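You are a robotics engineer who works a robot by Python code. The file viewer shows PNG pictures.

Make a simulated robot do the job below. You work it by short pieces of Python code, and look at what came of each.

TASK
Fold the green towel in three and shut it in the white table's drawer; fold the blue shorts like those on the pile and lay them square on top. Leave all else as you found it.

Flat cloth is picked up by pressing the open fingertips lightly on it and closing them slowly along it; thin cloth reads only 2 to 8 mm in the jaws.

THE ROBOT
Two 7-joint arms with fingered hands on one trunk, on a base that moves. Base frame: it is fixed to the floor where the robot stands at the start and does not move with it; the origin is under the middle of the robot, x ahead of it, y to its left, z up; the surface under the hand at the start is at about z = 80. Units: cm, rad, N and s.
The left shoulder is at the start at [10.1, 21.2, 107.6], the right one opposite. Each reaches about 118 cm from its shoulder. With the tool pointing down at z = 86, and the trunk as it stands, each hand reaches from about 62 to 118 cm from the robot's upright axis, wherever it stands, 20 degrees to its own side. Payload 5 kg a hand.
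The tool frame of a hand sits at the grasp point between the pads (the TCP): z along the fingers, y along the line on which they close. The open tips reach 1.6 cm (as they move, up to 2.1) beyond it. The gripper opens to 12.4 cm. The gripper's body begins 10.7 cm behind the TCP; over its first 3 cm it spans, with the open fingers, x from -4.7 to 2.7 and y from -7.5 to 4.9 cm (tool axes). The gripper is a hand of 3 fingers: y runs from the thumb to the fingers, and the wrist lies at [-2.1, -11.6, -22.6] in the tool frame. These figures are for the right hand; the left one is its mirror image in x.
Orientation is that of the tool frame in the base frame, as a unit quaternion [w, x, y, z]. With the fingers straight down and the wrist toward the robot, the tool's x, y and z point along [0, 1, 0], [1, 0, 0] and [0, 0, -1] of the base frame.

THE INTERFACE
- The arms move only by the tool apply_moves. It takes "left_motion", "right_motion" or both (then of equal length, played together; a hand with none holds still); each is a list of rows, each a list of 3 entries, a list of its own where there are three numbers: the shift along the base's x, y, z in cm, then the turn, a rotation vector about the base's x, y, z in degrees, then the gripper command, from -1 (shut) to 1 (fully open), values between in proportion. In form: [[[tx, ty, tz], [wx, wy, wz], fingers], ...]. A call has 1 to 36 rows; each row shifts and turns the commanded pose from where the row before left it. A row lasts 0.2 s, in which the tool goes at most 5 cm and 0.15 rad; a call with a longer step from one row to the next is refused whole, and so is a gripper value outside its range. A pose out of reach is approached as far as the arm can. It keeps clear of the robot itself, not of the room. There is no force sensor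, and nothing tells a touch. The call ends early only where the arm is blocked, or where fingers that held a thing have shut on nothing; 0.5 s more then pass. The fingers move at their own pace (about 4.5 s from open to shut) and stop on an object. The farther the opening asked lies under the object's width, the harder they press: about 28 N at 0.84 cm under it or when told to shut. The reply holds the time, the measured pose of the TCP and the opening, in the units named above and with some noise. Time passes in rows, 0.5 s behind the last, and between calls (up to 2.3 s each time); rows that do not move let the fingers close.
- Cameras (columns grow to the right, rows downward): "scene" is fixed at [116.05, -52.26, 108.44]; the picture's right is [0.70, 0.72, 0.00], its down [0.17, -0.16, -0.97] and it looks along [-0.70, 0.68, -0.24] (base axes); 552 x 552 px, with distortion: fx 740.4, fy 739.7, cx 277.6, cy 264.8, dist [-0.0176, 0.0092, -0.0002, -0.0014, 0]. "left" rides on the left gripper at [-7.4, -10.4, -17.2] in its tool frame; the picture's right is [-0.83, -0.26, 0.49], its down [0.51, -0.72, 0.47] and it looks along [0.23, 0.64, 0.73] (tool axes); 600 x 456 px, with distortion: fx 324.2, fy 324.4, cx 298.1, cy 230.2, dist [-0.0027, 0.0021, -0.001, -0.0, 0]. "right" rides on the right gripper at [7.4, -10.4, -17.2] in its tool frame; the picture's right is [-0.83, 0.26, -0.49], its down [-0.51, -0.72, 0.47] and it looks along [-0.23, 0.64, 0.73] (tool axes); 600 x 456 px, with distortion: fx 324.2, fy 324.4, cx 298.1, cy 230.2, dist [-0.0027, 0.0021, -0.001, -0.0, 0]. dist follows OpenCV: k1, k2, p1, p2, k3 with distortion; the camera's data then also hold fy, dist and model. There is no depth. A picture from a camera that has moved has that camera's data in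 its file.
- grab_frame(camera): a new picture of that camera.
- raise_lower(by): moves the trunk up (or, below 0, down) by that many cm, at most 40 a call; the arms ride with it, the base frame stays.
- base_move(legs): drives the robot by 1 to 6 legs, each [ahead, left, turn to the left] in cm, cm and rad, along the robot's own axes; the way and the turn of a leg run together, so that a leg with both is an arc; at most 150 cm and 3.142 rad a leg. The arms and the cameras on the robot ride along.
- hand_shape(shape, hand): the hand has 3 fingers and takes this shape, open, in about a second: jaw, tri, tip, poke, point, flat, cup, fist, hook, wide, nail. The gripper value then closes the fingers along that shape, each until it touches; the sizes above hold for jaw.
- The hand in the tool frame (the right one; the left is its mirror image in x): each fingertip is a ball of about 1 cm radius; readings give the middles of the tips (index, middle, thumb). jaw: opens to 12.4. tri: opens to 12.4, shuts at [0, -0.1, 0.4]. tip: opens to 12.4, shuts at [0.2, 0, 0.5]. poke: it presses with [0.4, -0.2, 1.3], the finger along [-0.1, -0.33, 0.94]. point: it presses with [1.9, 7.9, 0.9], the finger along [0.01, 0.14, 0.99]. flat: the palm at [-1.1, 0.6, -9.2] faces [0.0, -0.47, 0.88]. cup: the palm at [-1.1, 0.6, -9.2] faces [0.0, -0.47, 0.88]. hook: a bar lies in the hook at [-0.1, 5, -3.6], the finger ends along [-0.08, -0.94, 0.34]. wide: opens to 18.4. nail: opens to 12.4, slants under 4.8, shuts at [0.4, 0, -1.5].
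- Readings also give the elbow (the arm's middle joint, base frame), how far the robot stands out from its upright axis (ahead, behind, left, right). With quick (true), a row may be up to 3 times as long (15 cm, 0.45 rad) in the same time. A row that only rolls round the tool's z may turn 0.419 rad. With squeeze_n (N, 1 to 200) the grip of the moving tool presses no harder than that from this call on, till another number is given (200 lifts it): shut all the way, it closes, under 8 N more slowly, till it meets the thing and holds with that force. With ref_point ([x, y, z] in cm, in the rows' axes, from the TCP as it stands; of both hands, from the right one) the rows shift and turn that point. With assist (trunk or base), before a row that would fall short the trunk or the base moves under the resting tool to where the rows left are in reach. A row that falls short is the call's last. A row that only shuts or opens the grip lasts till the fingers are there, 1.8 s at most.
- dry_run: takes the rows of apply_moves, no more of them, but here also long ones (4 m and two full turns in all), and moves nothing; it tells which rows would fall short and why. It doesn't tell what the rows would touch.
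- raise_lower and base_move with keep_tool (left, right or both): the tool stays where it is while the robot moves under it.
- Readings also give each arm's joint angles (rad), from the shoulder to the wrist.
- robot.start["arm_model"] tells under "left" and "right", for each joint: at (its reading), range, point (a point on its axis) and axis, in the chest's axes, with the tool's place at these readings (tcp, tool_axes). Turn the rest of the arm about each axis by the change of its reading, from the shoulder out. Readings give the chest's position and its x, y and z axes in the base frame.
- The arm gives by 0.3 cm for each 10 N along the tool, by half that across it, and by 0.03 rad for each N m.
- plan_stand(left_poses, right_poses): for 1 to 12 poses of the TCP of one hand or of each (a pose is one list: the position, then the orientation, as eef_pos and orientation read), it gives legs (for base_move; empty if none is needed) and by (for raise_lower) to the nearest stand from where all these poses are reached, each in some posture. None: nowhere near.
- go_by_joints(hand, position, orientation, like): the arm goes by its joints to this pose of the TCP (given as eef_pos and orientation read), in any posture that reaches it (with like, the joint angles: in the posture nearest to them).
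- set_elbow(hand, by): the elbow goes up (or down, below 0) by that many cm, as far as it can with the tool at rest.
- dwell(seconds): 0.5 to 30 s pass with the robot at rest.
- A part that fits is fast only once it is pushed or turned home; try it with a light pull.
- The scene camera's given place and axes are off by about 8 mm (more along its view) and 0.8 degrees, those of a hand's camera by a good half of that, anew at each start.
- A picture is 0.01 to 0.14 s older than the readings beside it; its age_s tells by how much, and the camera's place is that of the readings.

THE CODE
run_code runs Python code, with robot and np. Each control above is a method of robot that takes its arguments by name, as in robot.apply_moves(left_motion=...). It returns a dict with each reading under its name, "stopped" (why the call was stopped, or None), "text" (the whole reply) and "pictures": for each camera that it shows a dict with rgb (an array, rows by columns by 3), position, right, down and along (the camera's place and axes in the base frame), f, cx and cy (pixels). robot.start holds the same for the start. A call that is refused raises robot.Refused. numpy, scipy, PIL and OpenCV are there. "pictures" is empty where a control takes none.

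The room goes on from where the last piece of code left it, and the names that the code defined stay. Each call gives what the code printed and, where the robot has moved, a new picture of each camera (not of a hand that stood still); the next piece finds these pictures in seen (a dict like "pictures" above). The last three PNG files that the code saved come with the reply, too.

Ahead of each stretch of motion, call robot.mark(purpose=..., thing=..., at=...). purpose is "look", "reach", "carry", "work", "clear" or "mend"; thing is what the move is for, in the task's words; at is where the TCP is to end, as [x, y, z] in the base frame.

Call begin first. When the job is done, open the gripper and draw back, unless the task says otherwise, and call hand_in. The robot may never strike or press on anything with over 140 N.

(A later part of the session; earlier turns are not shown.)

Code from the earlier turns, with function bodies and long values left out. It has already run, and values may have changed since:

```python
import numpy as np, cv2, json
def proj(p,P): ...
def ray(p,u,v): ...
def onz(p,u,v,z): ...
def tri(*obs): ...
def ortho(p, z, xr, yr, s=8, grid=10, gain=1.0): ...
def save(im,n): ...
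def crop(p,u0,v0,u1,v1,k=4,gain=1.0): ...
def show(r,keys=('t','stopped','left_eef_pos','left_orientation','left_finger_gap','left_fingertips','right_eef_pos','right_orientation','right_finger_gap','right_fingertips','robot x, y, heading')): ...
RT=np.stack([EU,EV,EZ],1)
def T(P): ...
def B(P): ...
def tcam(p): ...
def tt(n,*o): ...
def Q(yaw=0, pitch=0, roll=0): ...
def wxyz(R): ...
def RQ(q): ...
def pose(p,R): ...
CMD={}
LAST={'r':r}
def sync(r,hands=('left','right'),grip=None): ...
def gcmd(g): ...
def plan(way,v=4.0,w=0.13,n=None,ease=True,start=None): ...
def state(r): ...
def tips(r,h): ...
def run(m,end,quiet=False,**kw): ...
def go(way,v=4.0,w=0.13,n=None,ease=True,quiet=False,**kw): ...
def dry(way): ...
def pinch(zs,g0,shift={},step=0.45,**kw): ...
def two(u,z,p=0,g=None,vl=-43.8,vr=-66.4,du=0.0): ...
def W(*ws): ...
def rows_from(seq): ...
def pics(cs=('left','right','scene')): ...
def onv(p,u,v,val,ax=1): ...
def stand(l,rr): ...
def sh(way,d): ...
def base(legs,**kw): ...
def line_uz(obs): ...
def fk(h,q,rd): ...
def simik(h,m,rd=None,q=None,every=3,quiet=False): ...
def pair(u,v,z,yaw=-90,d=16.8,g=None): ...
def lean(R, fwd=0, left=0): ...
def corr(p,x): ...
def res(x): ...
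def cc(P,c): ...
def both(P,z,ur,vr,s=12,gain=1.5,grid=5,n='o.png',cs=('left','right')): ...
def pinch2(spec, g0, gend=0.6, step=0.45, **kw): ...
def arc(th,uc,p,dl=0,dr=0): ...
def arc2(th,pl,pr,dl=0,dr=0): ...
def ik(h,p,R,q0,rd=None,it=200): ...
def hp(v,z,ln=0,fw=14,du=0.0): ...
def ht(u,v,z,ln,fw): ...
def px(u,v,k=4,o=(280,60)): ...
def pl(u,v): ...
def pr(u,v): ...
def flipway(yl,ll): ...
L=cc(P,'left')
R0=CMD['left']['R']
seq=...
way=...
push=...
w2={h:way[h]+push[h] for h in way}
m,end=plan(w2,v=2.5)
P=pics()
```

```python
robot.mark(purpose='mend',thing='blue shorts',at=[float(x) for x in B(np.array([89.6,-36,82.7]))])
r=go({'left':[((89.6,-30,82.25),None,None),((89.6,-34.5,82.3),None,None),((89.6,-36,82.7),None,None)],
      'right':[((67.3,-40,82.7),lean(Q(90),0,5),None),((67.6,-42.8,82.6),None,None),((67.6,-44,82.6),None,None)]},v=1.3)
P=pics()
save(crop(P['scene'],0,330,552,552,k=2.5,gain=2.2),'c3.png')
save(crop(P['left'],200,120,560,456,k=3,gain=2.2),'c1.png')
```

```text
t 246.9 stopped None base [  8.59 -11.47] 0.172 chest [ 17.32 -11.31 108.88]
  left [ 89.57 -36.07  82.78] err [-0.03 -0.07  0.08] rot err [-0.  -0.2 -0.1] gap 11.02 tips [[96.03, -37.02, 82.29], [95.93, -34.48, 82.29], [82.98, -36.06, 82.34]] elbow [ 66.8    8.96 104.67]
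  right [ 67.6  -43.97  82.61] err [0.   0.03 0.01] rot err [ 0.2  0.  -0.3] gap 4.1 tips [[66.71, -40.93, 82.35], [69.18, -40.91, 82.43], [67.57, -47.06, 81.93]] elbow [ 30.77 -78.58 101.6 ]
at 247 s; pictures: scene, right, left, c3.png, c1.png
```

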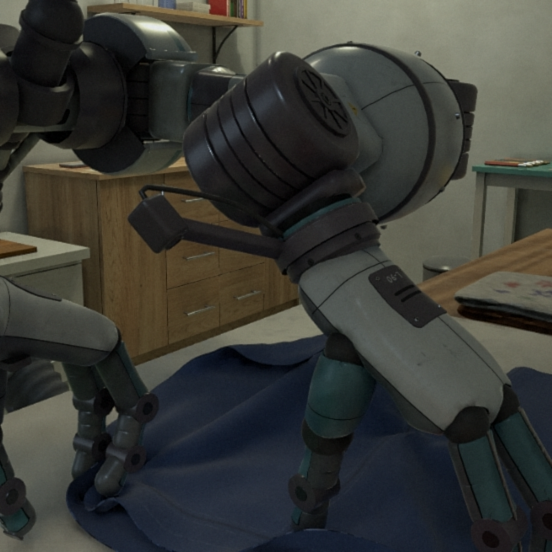

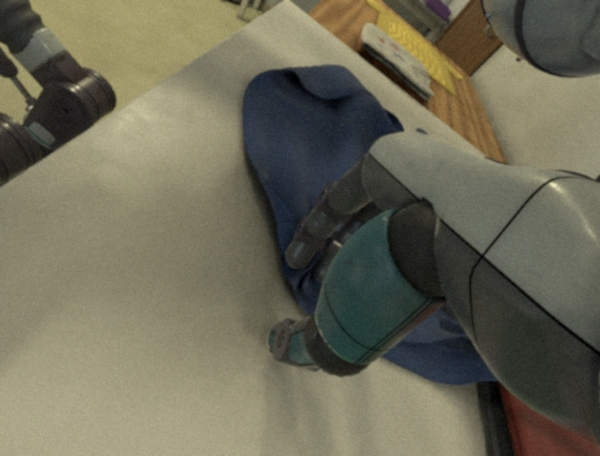

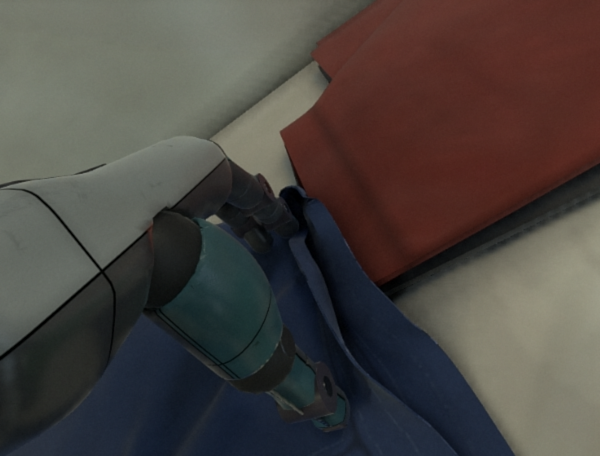

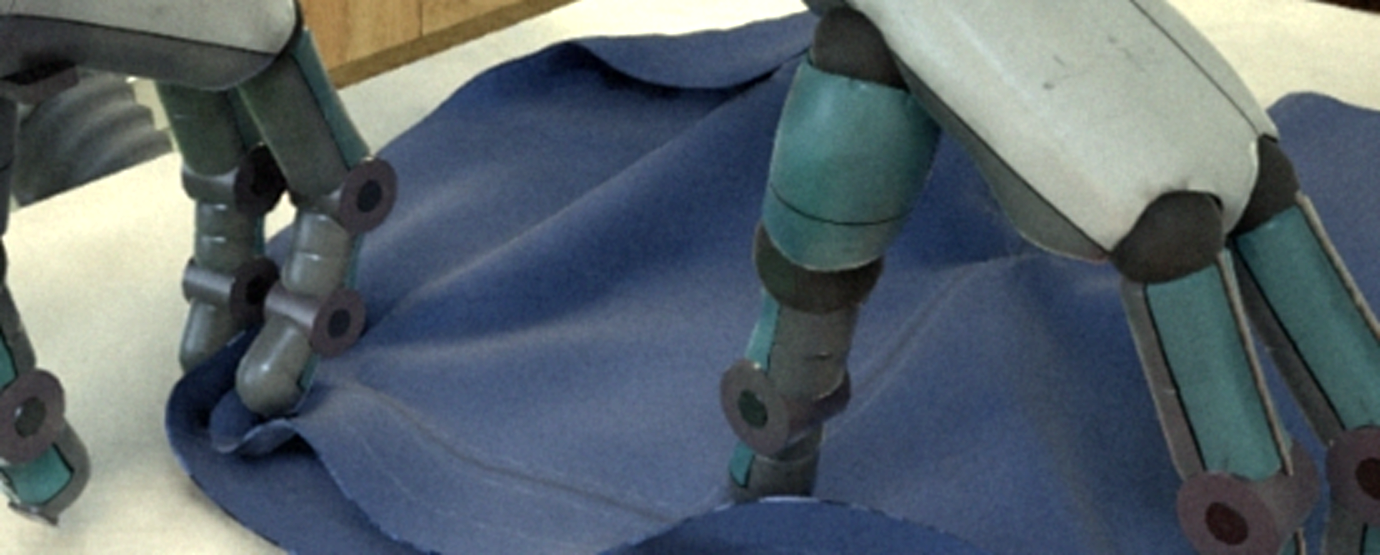

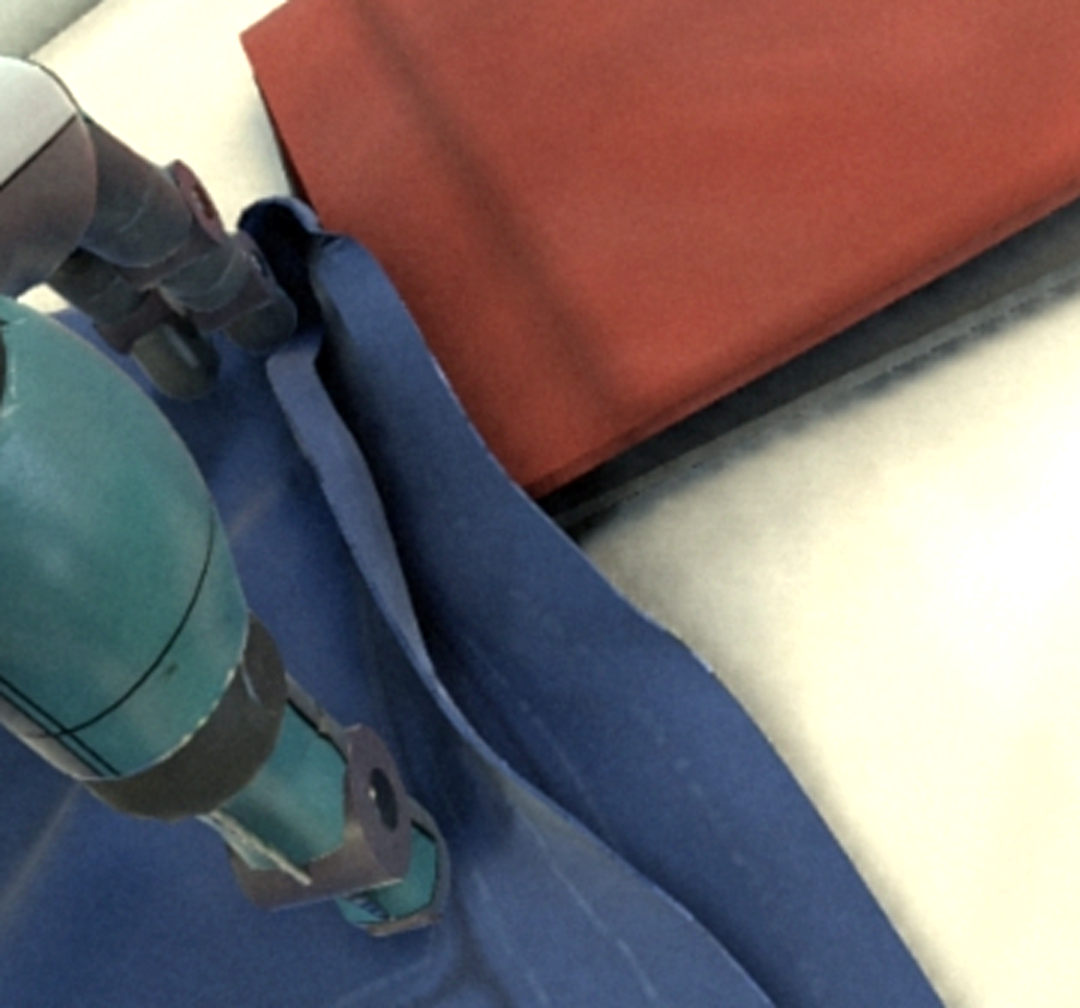

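```python
robot.mark(purpose='mend',thing='blue shorts',at=[float(x) for x in B(np.array([88,-14,101.]))])
way={'left':[((89.6,-36.6,84.2),None,None),((89.5,-36.8,88),None,7),((88,-14,101),Q(-75),6)],
     'right':[((67.6,-44.8,83.4),None,None),((67.5,-45.5,87.5),None,6),((70,-40,100),Q(80),6)]}
m,end=plan(way,v=3.0); print(len(m['left_motion']),robot.dry_run(**m)['text'][:100])
r=run(m,end)
P=pics()
both(P,81,(48,112),(-50,14),s=10,gain=2.0,n='o.png')
```

```text
15 every row is in reach
left fingertips at the last pose, as now bent (base frame): [[91.0, -5.1, 100.
t 250.5 stopped None base [  8.59 -11.47] 0.172 chest [ 17.38 -11.36 108.65]
  left [ 87.99 -14.05 101.07] err [-0.01 -0.05  0.07] rot err [-0.1 -0.1 -0.1] gap 6.0 tips [[88.14, -18.15, 100.6], [90.56, -17.53, 100.59], [86.92, -10.02, 100.64]] elbow [ 62.22  30.66 107.31]
  right [ 70.   -39.99  99.96] err [-0.    0.01 -0.04] rot err [-0.1 -0.5  0.1] gap 5.78 tips [[69.8, -35.87, 99.46], [72.22, -36.47, 99.49], [69.31, -43.97, 99.6]] elbow [ 38.14 -76.41 104.01]
at 250 s; pictures: scene, right, left, o.png
```

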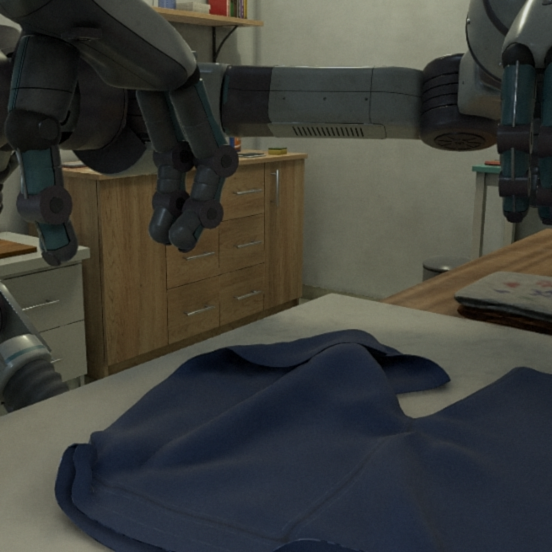

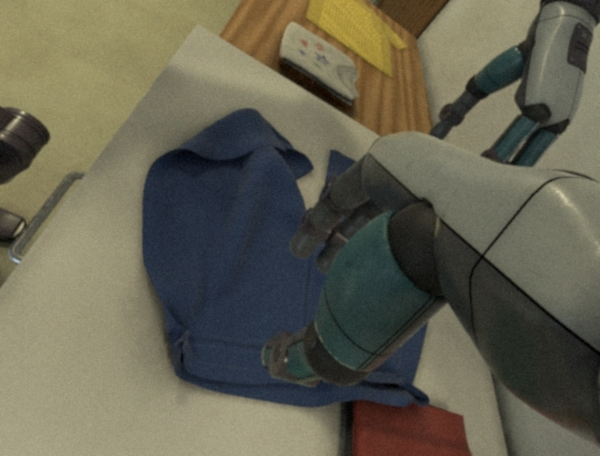

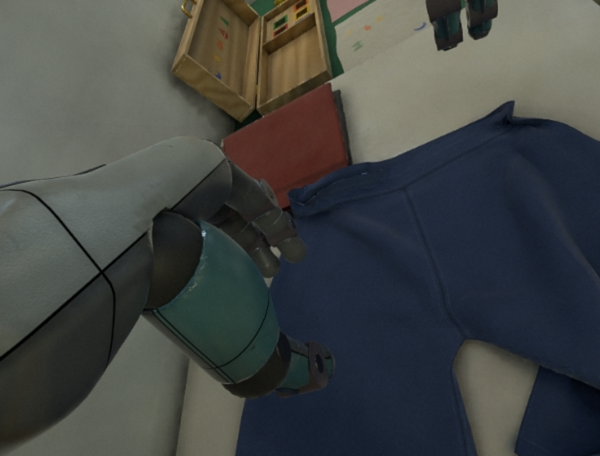

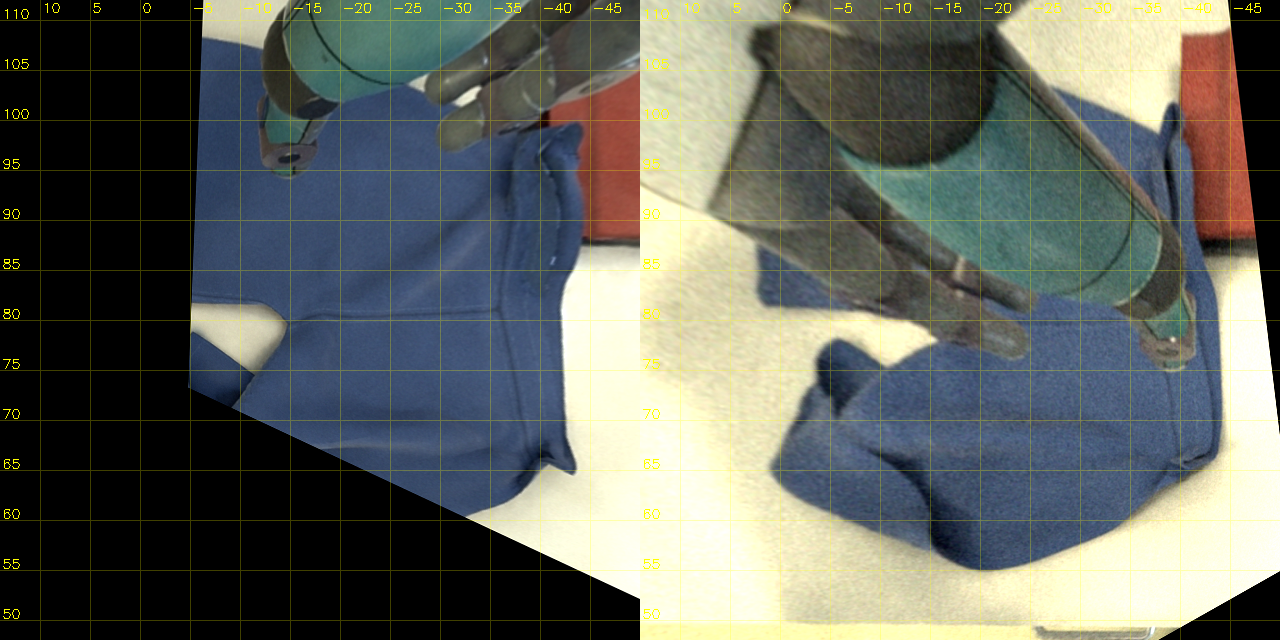

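```python
save(crop(P['right'],120,90,380,260,k=5,gain=2.2),'c2.png')
save(crop(P['scene'],130,310,552,450,k=3,gain=2.4),'c3.png')
save(crop(P['left'],270,80,600,260,k=4,gain=2.2),'c1.png')
```

```text
at 250 s; pictures: c2.png, c3.png, c1.png
```

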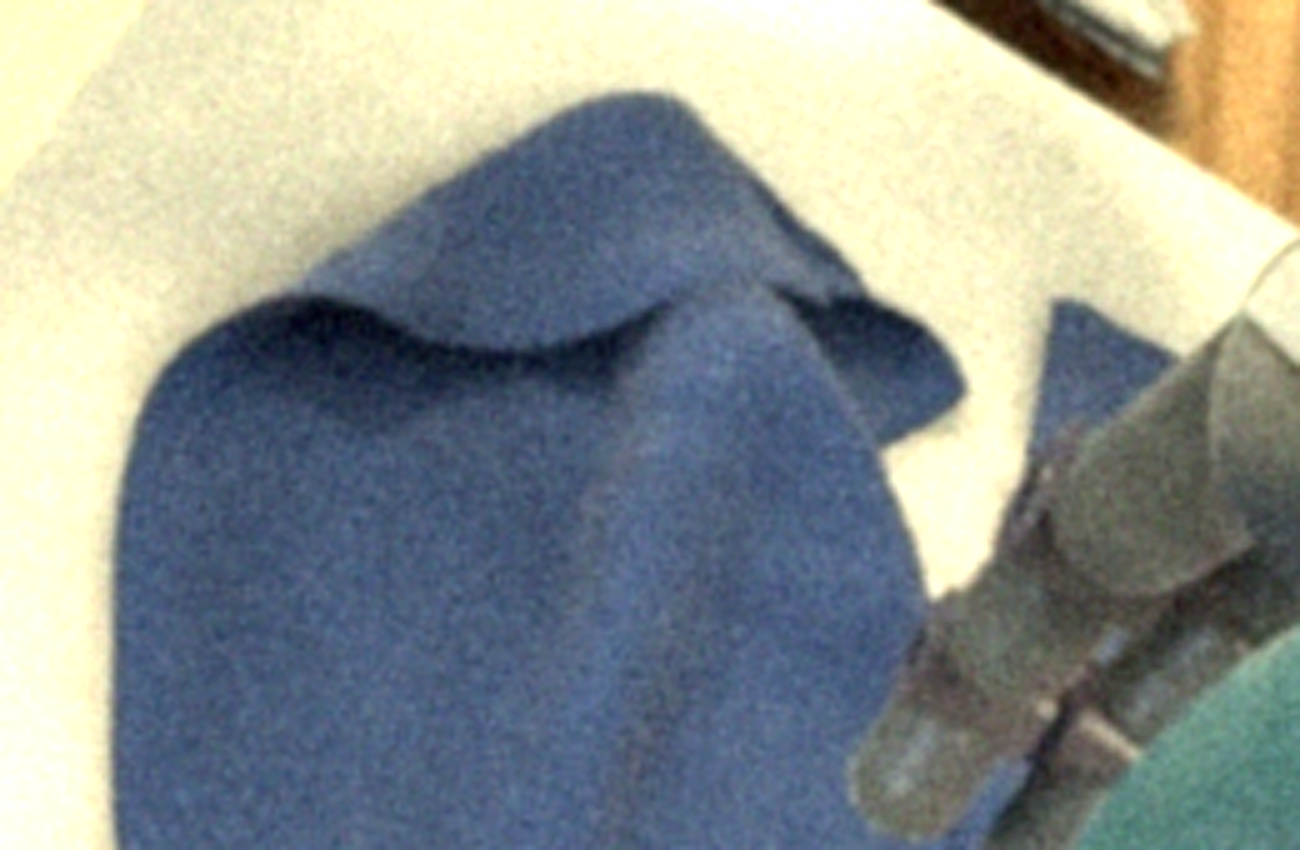

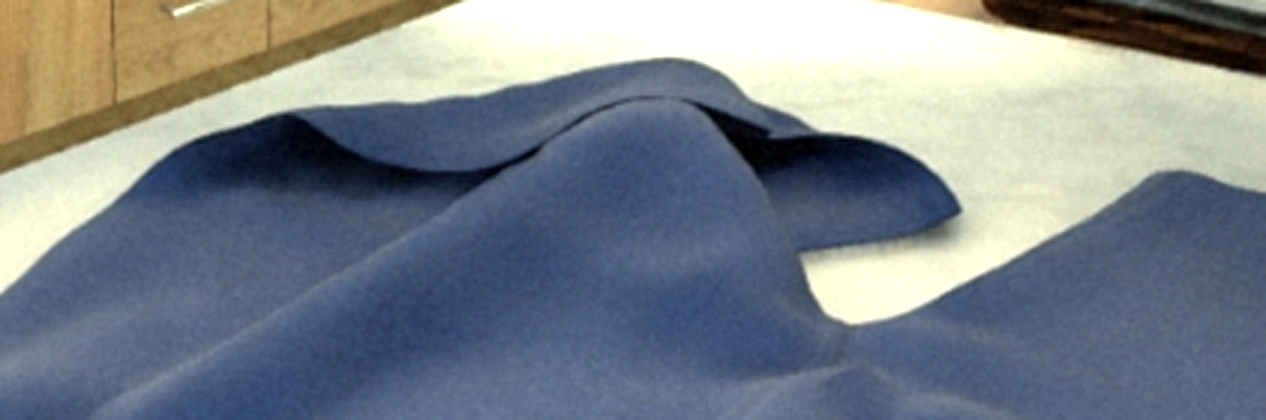

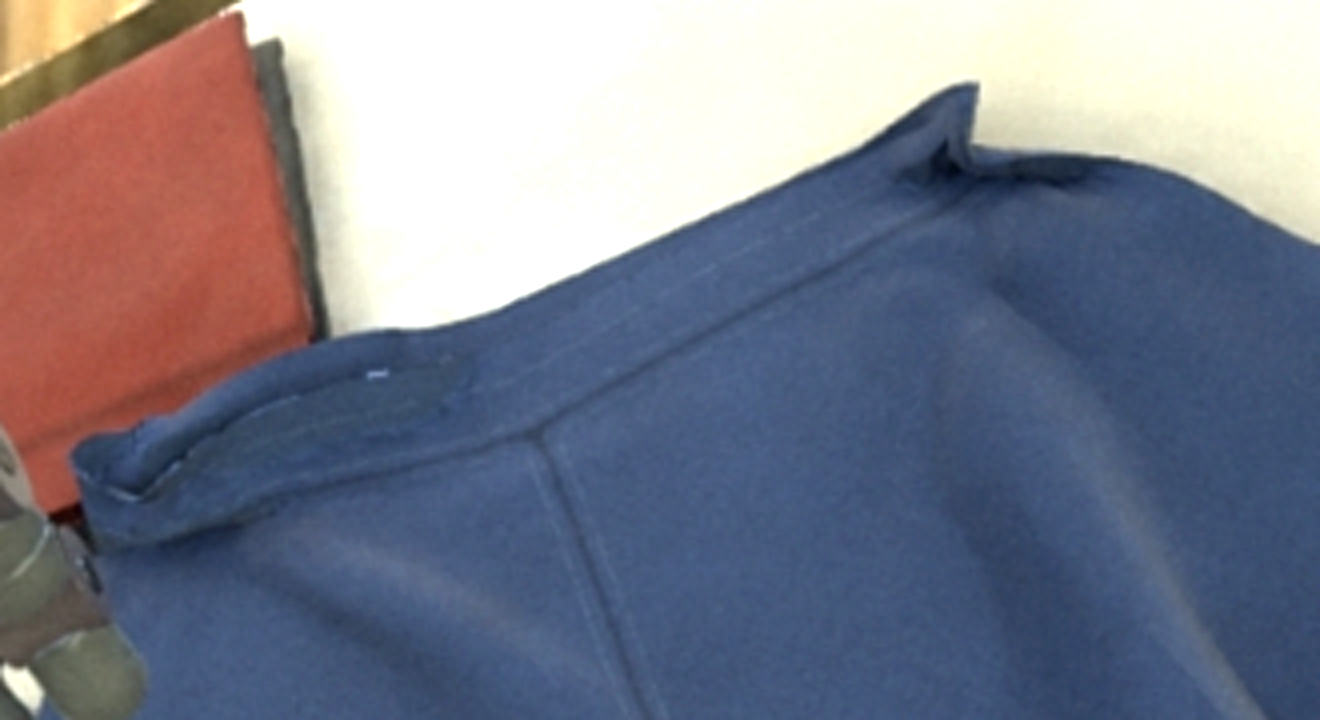

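```python
L=cc(P,'left');Rr=cc(P,'right');S=cc(P,'scene')
sc=lambda u,v:(130+u/3,310+v/3); rc=lambda u,v:(120+u/5,90+v/5); lc=lambda u,v:(270+u/4,80+v/4)
for nm,(a,b) in dict(outer=(sc(770,137),rc(830,300)),inner=(sc(962,210),rc(967,392)),foldstart=(sc(297,116),rc(305,292)),ridge=(sc(650,98),rc(735,282)),sag=(sc(455,172),rc(505,350)),goodinner=(sc(1160,171),rc(1055,298)),foldend=(sc(670,58),rc(640,92))).items():
    X,e=tri((S,*a),(Rr,*b)); print(nm,X.round(1),e)
save(crop(P['right'],150,300,260,410,k=8,gain=2.2),'c2.png')
save(crop(P['scene'],40,420,160,552,k=7,gain=2.4),'c3.png')
print(tri((L,*lc(977,84)),(S,72,445)),tri((L,*lc(977,84)),(Rr,180,374)))
print(tri((L,*lc(975,148)),(S,93,434)))
```

```text
outer [72.  -6.5 82.1] [0.16, 0.16]
inner [78.5 -5.4 80.6] [0.05, 0.05]
foldstart [ 57.6 -15.1  81.7] [0.72, 0.72]
ridge [68.6 -9.  83.3] [0.1, 0.1]
sag [ 63.1 -13.   80.4] [0.39, 0.39]
goodinner [82.1  2.9 80.1] [0.02, 0.02]
foldend [64.  -0.  81.4] [0.17, 0.17]
(array([ 65.49038001, -40.37805428,  83.87568033]), [0.14, 0.14]) (array([ 65.64549035, -43.05146401,  81.564863  ]), [1.01, 1.01])
(array([ 66.01288656, -38.46328569,  83.80455497]), [0.62, 0.62])
at 250 s; pictures: c2.png, c3.png
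```

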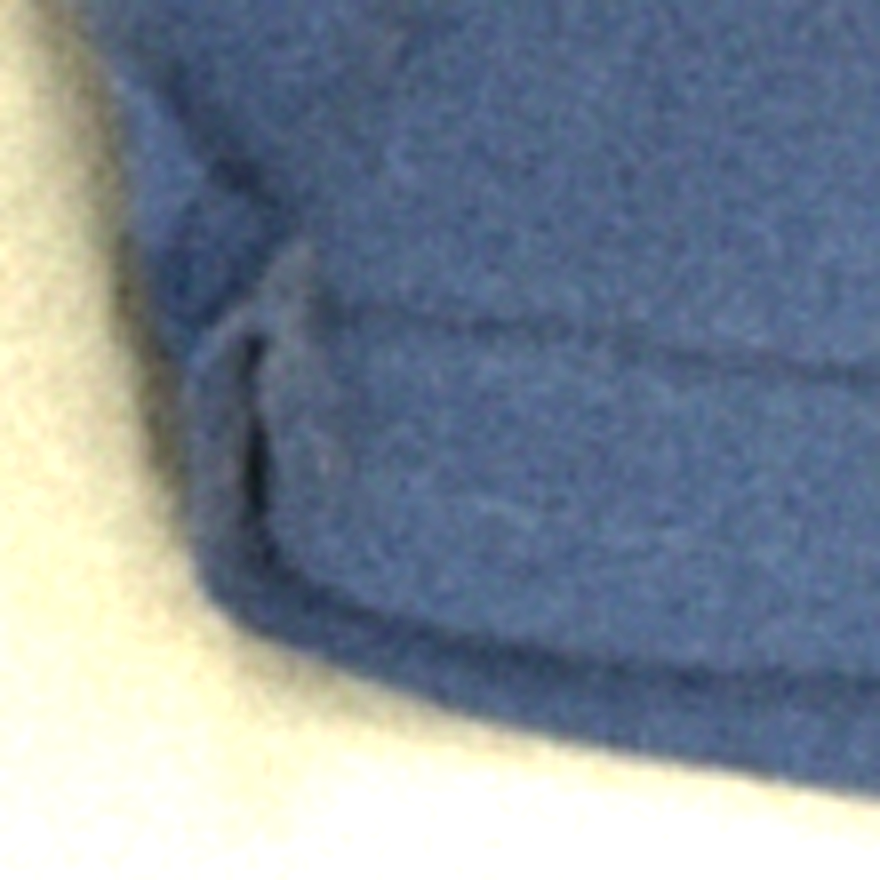

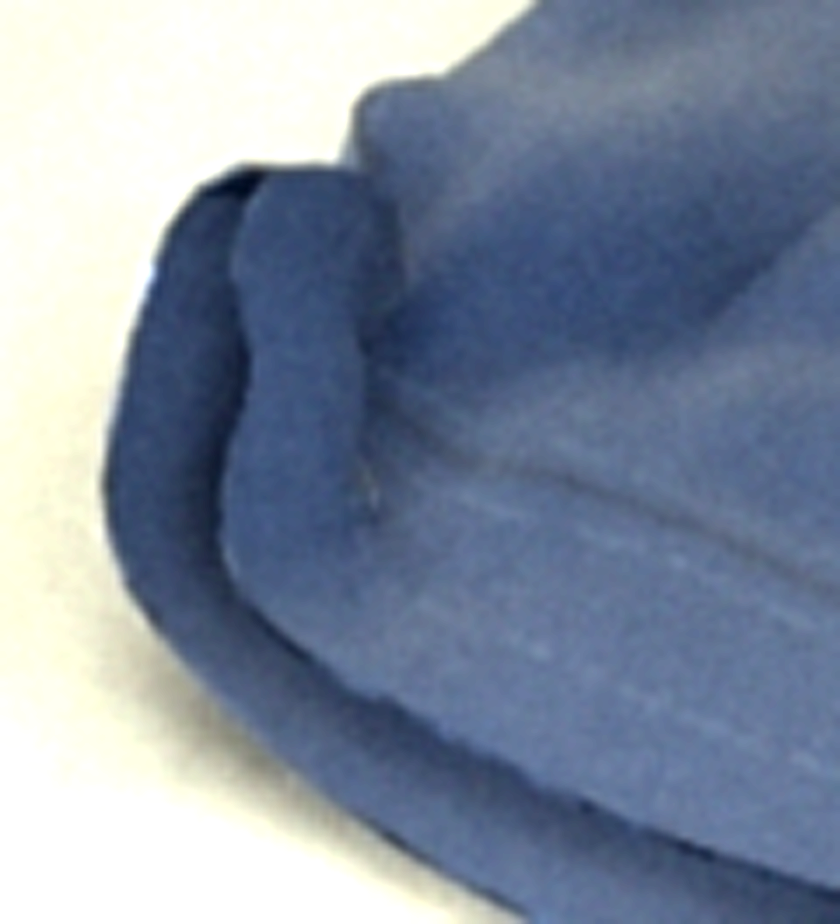

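```python
robot.mark(purpose='reach',thing='blue shorts',at=[float(x) for x in B(np.array([69.5,-6,90.]))])
r=base([[-6,0,0]])
way={'left':[((69.5,-6,91),Q(-10),5.0)],'right':[((65.7,-40.5,89),Q(0),3.2)]}
m,end=plan(way,v=3.5); print(len(m['left_motion']),robot.dry_run(**m)['text'][:100])
for h in('left','right'):
    q=simik(h,m,quiet=True); print(h,q.round(2),fk(h,q,LAST['r'])[2][[3,4,5]].round(0).tolist())
```

```text
t 252.0 stopped None base [  2.81 -11.15] 0.168 chest [ 11.51 -11.35 108.62]
  left [ 82.1  -14.02 100.95] err [0. 0. 0.] rot err [0. 0. 0.] gap 6.0 tips [[82.26, -18.12, 100.46], [84.68, -17.49, 100.45], [81.02, -9.99, 100.54]] elbow [ 56.22  30.58 107.32]
  right [ 64.15 -39.98  99.89] err [0. 0. 0.] rot err [0. 0. 0.] gap 5.8 tips [[63.96, -35.87, 99.4], [66.37, -36.46, 99.41], [63.47, -43.96, 99.53]] elbow [ 32.2  -76.28 104.  ]
14 every row is in reach
left fingertips at the last pose, as now bent (base frame): [[73.4, 5.0, 90.6]
left [ 2.14  0.78 -1.34  2.23  1.02 -1.54  1.23] [[50.0, 41.0, 106.0], [55.0, 28.0, 108.0], [58.0, -2.0, 113.0]]
right [ 1.82  1.3  -1.03  2.35  1.06 -1.41  1.01] [[28.0, -78.0, 103.0], [39.0, -68.0, 106.0], [54.0, -43.0, 112.0]]
at 252 s; pictures: scene, right, left
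```

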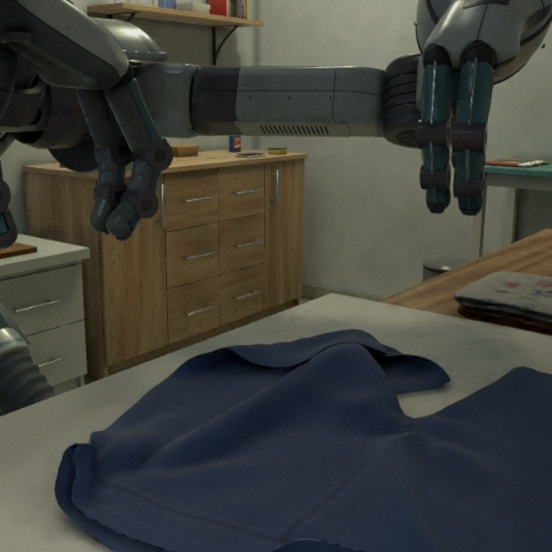

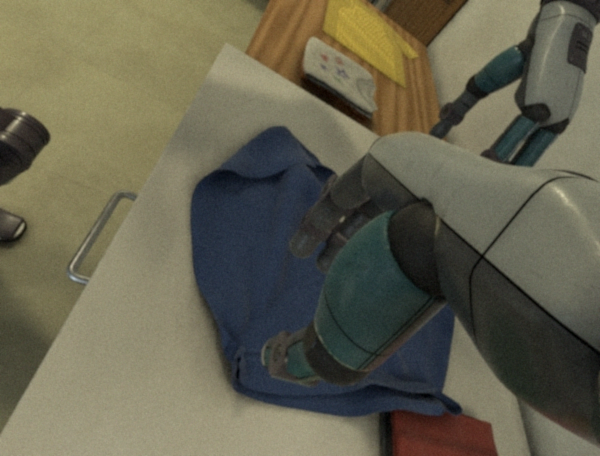

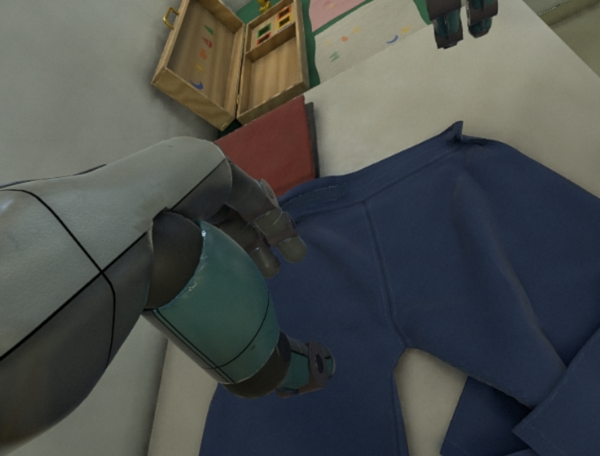

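```python
P0=pics()
r=run(m,end)
P=pics()
print(tri((cc(P0,'left'),513,431),(S,*sc(770,137)),(Rr,*rc(830,300))))
both(P,82.2,(55,90),(-22,10),s=20,gain=2.0,n='o.png',cs=('left',))
both(P,83,(58,78),(-50,-30),s=25,gain=2.0,n='o2.png',cs=('right',))
```

```text
t 255.3 stopped None base [  2.79 -11.16] 0.168 chest [ 11.39 -11.33 108.63]
  left [69.39 -6.03 90.99] err [-0.11 -0.03 -0.01] rot err [-0.2  0.  -0.4] gap 5.07 tips [[72.6, -7.6, 90.53], [73.02, -5.03, 90.5], [65.93, -5.41, 90.66]] elbow [ 49.48  40.87 105.49]
  right [ 65.58 -40.5   89.04] err [-0.12 -0.    0.04] rot err [ 0.1 -0.1  0. ] gap 3.11 tips [[68.03, -39.77, 88.59], [68.18, -42.11, 88.57], [62.85, -40.49, 88.68]] elbow [ 28.28 -77.75 103.1 ]
(array([72.19471498, -6.61042182, 82.18007201]), [0.28, 0.23, 0.21])
at 255 s; pictures: scene, right, left, o.png, o2.png
```

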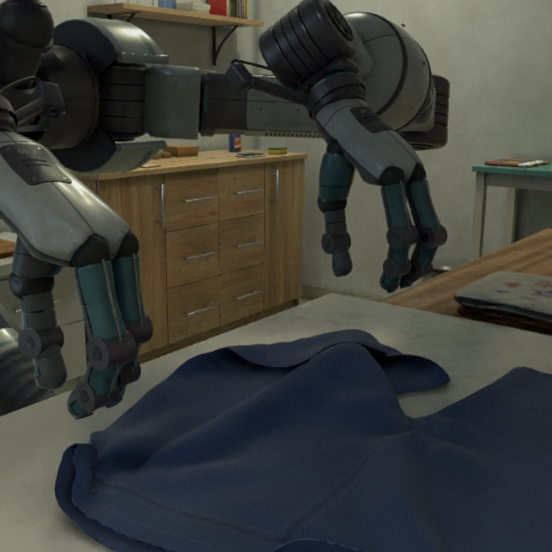

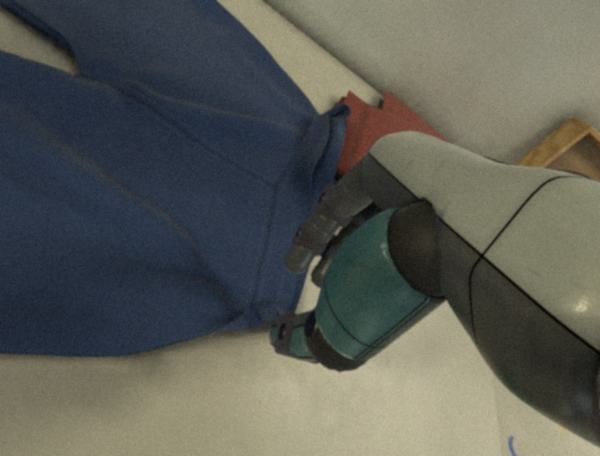

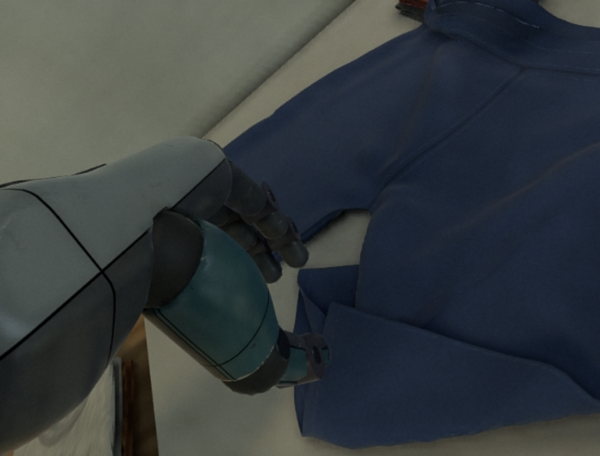

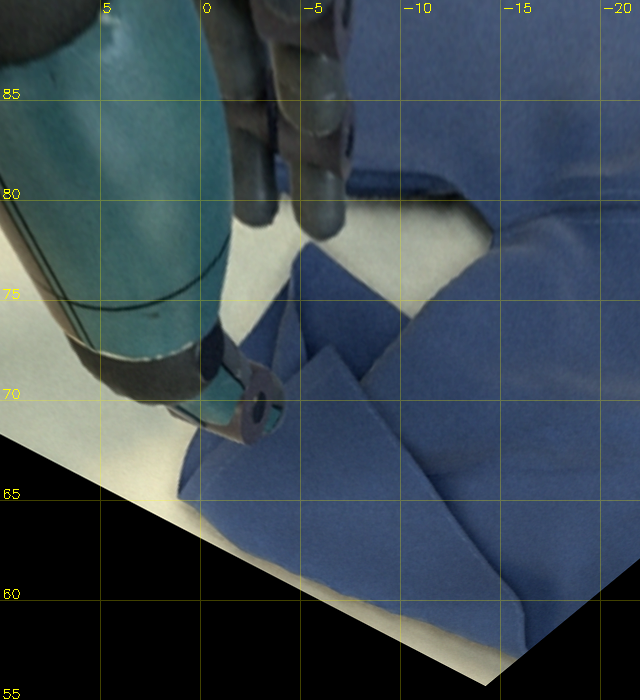

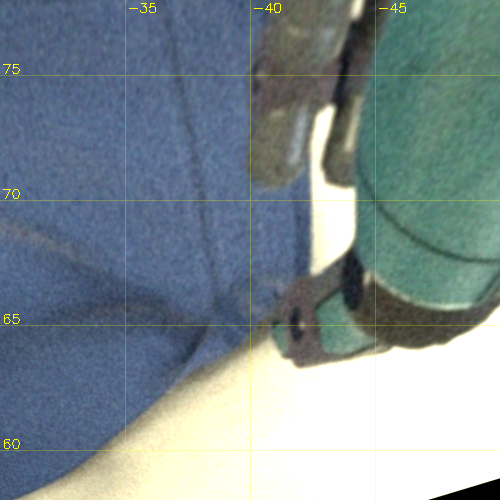

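```python
def from_tip(t,R,g,side=-1):
    # TCP (table axes) with the thumb (side -1) or the fingers (+1) at t
    off=R.apply([0,side*(g/2+1.05),0.4])@RT
    return np.array(t,float)-off
tL=np.array([66.7,-4.7,81.35])
RL=Q(-10,12)
pL=from_tip(tL,RL,5.2);print(pL)
robot.mark(purpose='reach',thing='blue shorts',at=[float(x) for x in B(pL)])
r=go({'left':[(pL+[0,0,4],RL,5.2),(pL,None,None)],'right':[((65.75,-40.1,85.5),None,3.2),((65.75,-40.1,82.5),None,None)]},v=1.8)
P=pics()
save(crop(P['left'],200,180,500,456,k=4,gain=2.2),'c1.png')
save(crop(P['right'],170,200,420,420,k=4,gain=2.2),'c2.png')
save(crop(P['scene'],280,280,480,420,k=6,gain=2.4),'c3.png')
```

```text
[70.13409758 -5.30552406 82.50013671]
t 256.9 stopped None base [  2.79 -11.16] 0.168 chest [ 11.35 -11.34 108.66]
  left [69.97 -5.3  82.69] err [-0.16  0.01  0.19] rot err [ 0.2 -0.1  0.2] gap 5.22 tips [[73.32, -6.73, 82.95], [73.76, -4.26, 82.99], [66.46, -4.74, 81.65]] elbow [46.79 42.98 99.7 ]
  right [ 65.56 -40.09  82.66] err [-0.19  0.01  0.16] rot err [-0.1 -0.2  0.2] gap 3.13 tips [[68.01, -39.36, 82.22], [68.17, -41.7, 82.2], [62.83, -40.09, 82.29]] elbow [ 27.78 -77.77 101.31]
at 257 s; pictures: scene, right, left, c1.png, c2.png, c3.png
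```

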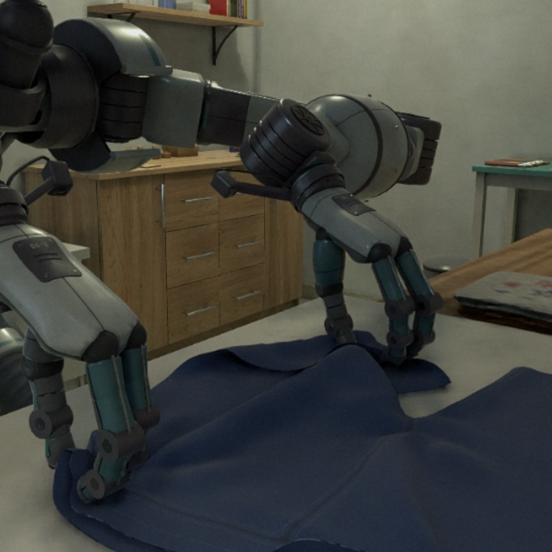

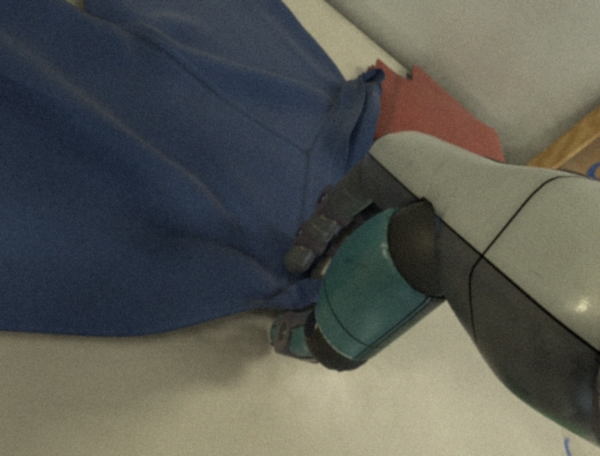

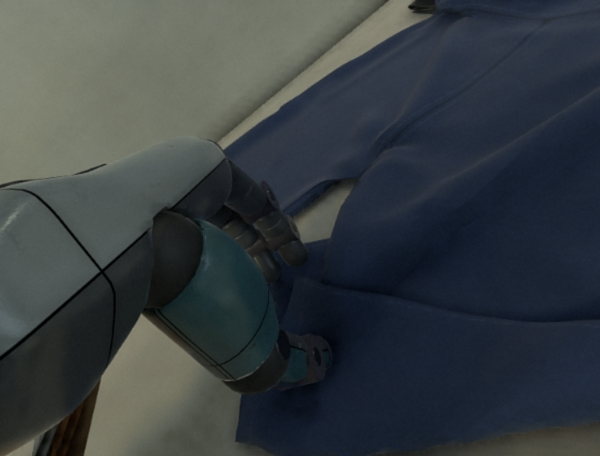

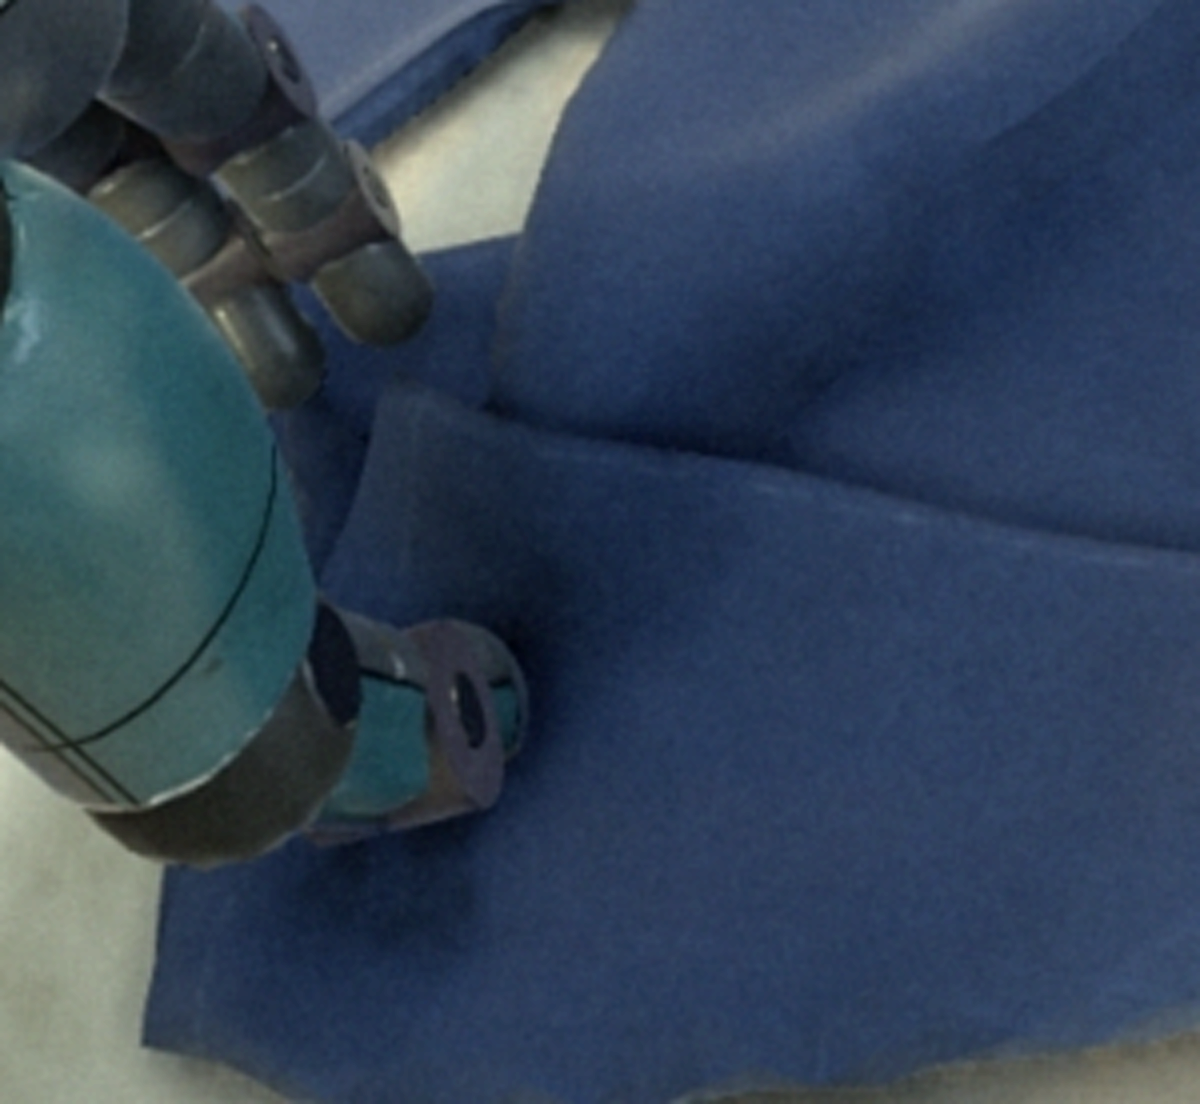

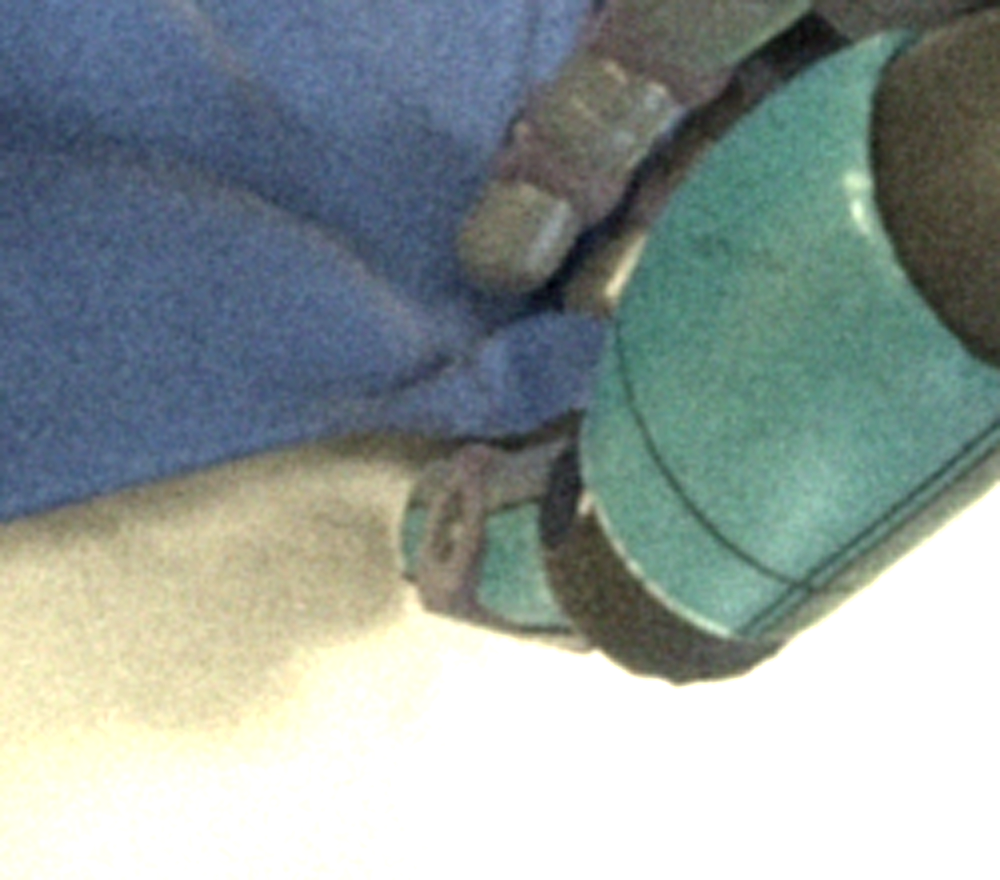

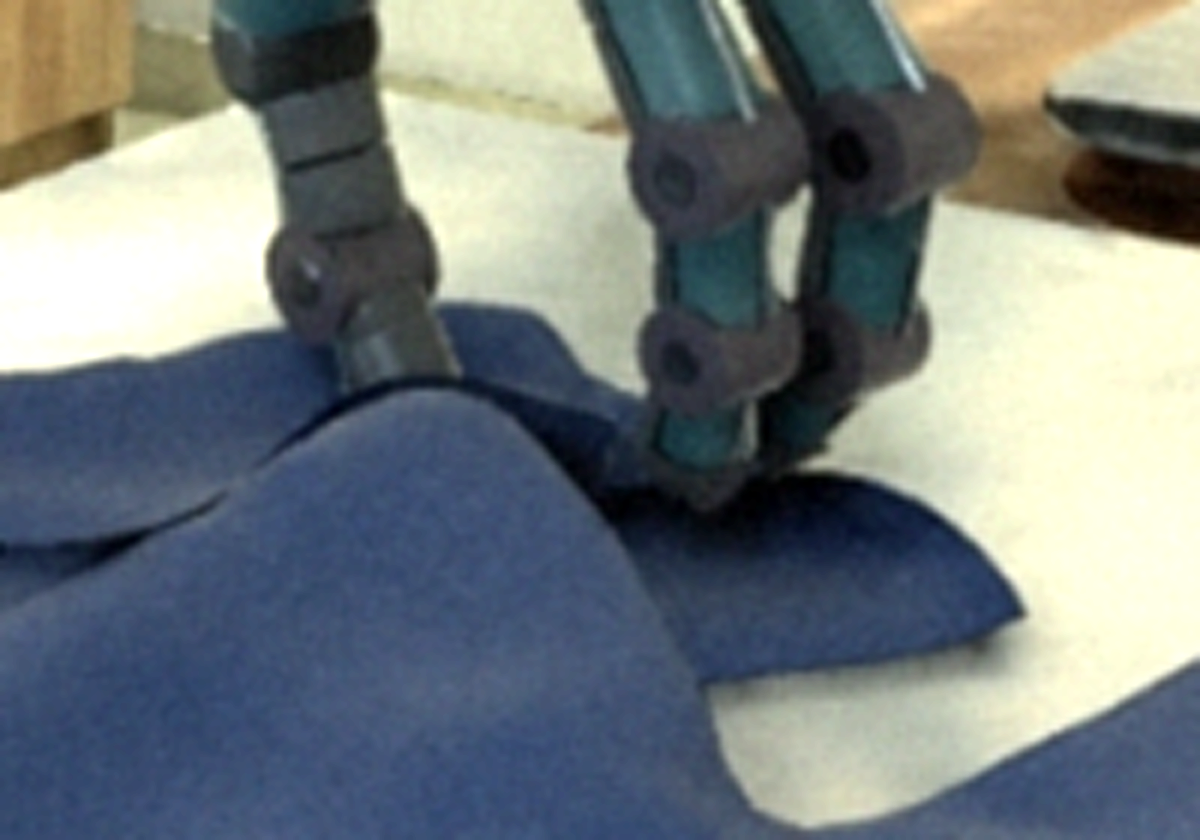

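```python
gs=list(np.arange(4.75,1.3,-0.45));ge=gs+list(np.linspace(gs[-1],0.6,4)[1:]);gs=gs+[0,0,0]
sL=[];sR=[]
for i,(g,e) in enumerate(zip(gs,ge)):
    d=np.interp(e,[0.6,1.5,3,4.5,5.2],[0.95,1.05,1.1,1.15,1.5]);th=np.degrees(np.arcsin(d/(e+2.1)))
    R_=Q(-10,th);sL.append((from_tip(tL,R_,e),R_,g))
    gr=3.2-0.45*(i-3);sR.append(((65.75,-40.1,82.4),Q(0),3.2 if i<4 else (gr if gr>1.3 else 0)))
r=run(*rows_from({'left':sL,'right':sR}))
pl_,pr_=CMD['left']['p'],CMD['right']['p']
r=go({'left':[(pl_+[0.5,0.8,6],Q(-5,12),None)],'right':[(pr_+[0.7,0,5],None,None)]},v=1.5)
P=pics()
save(crop(P['left'],200,180,500,456,k=3,gain=2.2),'c1.png')
save(crop(P['right'],170,200,420,420,k=3,gain=2.2),'c2.png')
save(crop(P['scene'],200,240,480,440,k=4,gain=2.4),'c3.png')
```

```text
t 259.7 stopped None base [  2.79 -11.16] 0.168 chest [ 11.39 -11.32 108.66]
  left [67.63 -4.9  82.24] err [-0.17 -0.01  0.04] rot err [ 0.2  0.1 -0.1] gap 0.87 tips [[68.79, -6.0, 82.29], [68.97, -3.61, 82.25], [67.01, -4.92, 81.89]] elbow [44.82 44.53 98.  ]
  right [ 65.54 -40.09  82.5 ] err [-0.21  0.01  0.1 ] rot err [-0.1 -0.1  0.2] gap 0.88 tips [[66.85, -39.2, 82.07], [66.56, -41.6, 82.16], [65.02, -39.97, 82.57]] elbow [ 27.69 -77.74 101.21]
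t 261.4 stopped None base [  2.79 -11.16] 0.168 chest [ 11.4  -11.33 108.58]
  left [68.21 -4.11 88.23] err [-0.1  -0.01  0.03] rot err [-0.  -0.  -0.1] gap 0.32 tips [[69.46, -5.1, 88.08], [69.16, -2.66, 88.12], [67.63, -4.15, 87.86]] elbow [ 47.21  43.09 102.3 ]
  right [ 66.23 -40.08  87.45] err [-0.22  0.02  0.05] rot err [-0.  -0.2  0.2] gap 0.46 tips [[67.42, -38.95, 86.95], [67.09, -41.58, 87.16], [65.69, -39.83, 87.41]] elbow [ 28.81 -77.54 102.42]
at 262 s; pictures: scene, right, left, c1.png, c2.png, c3.png
```

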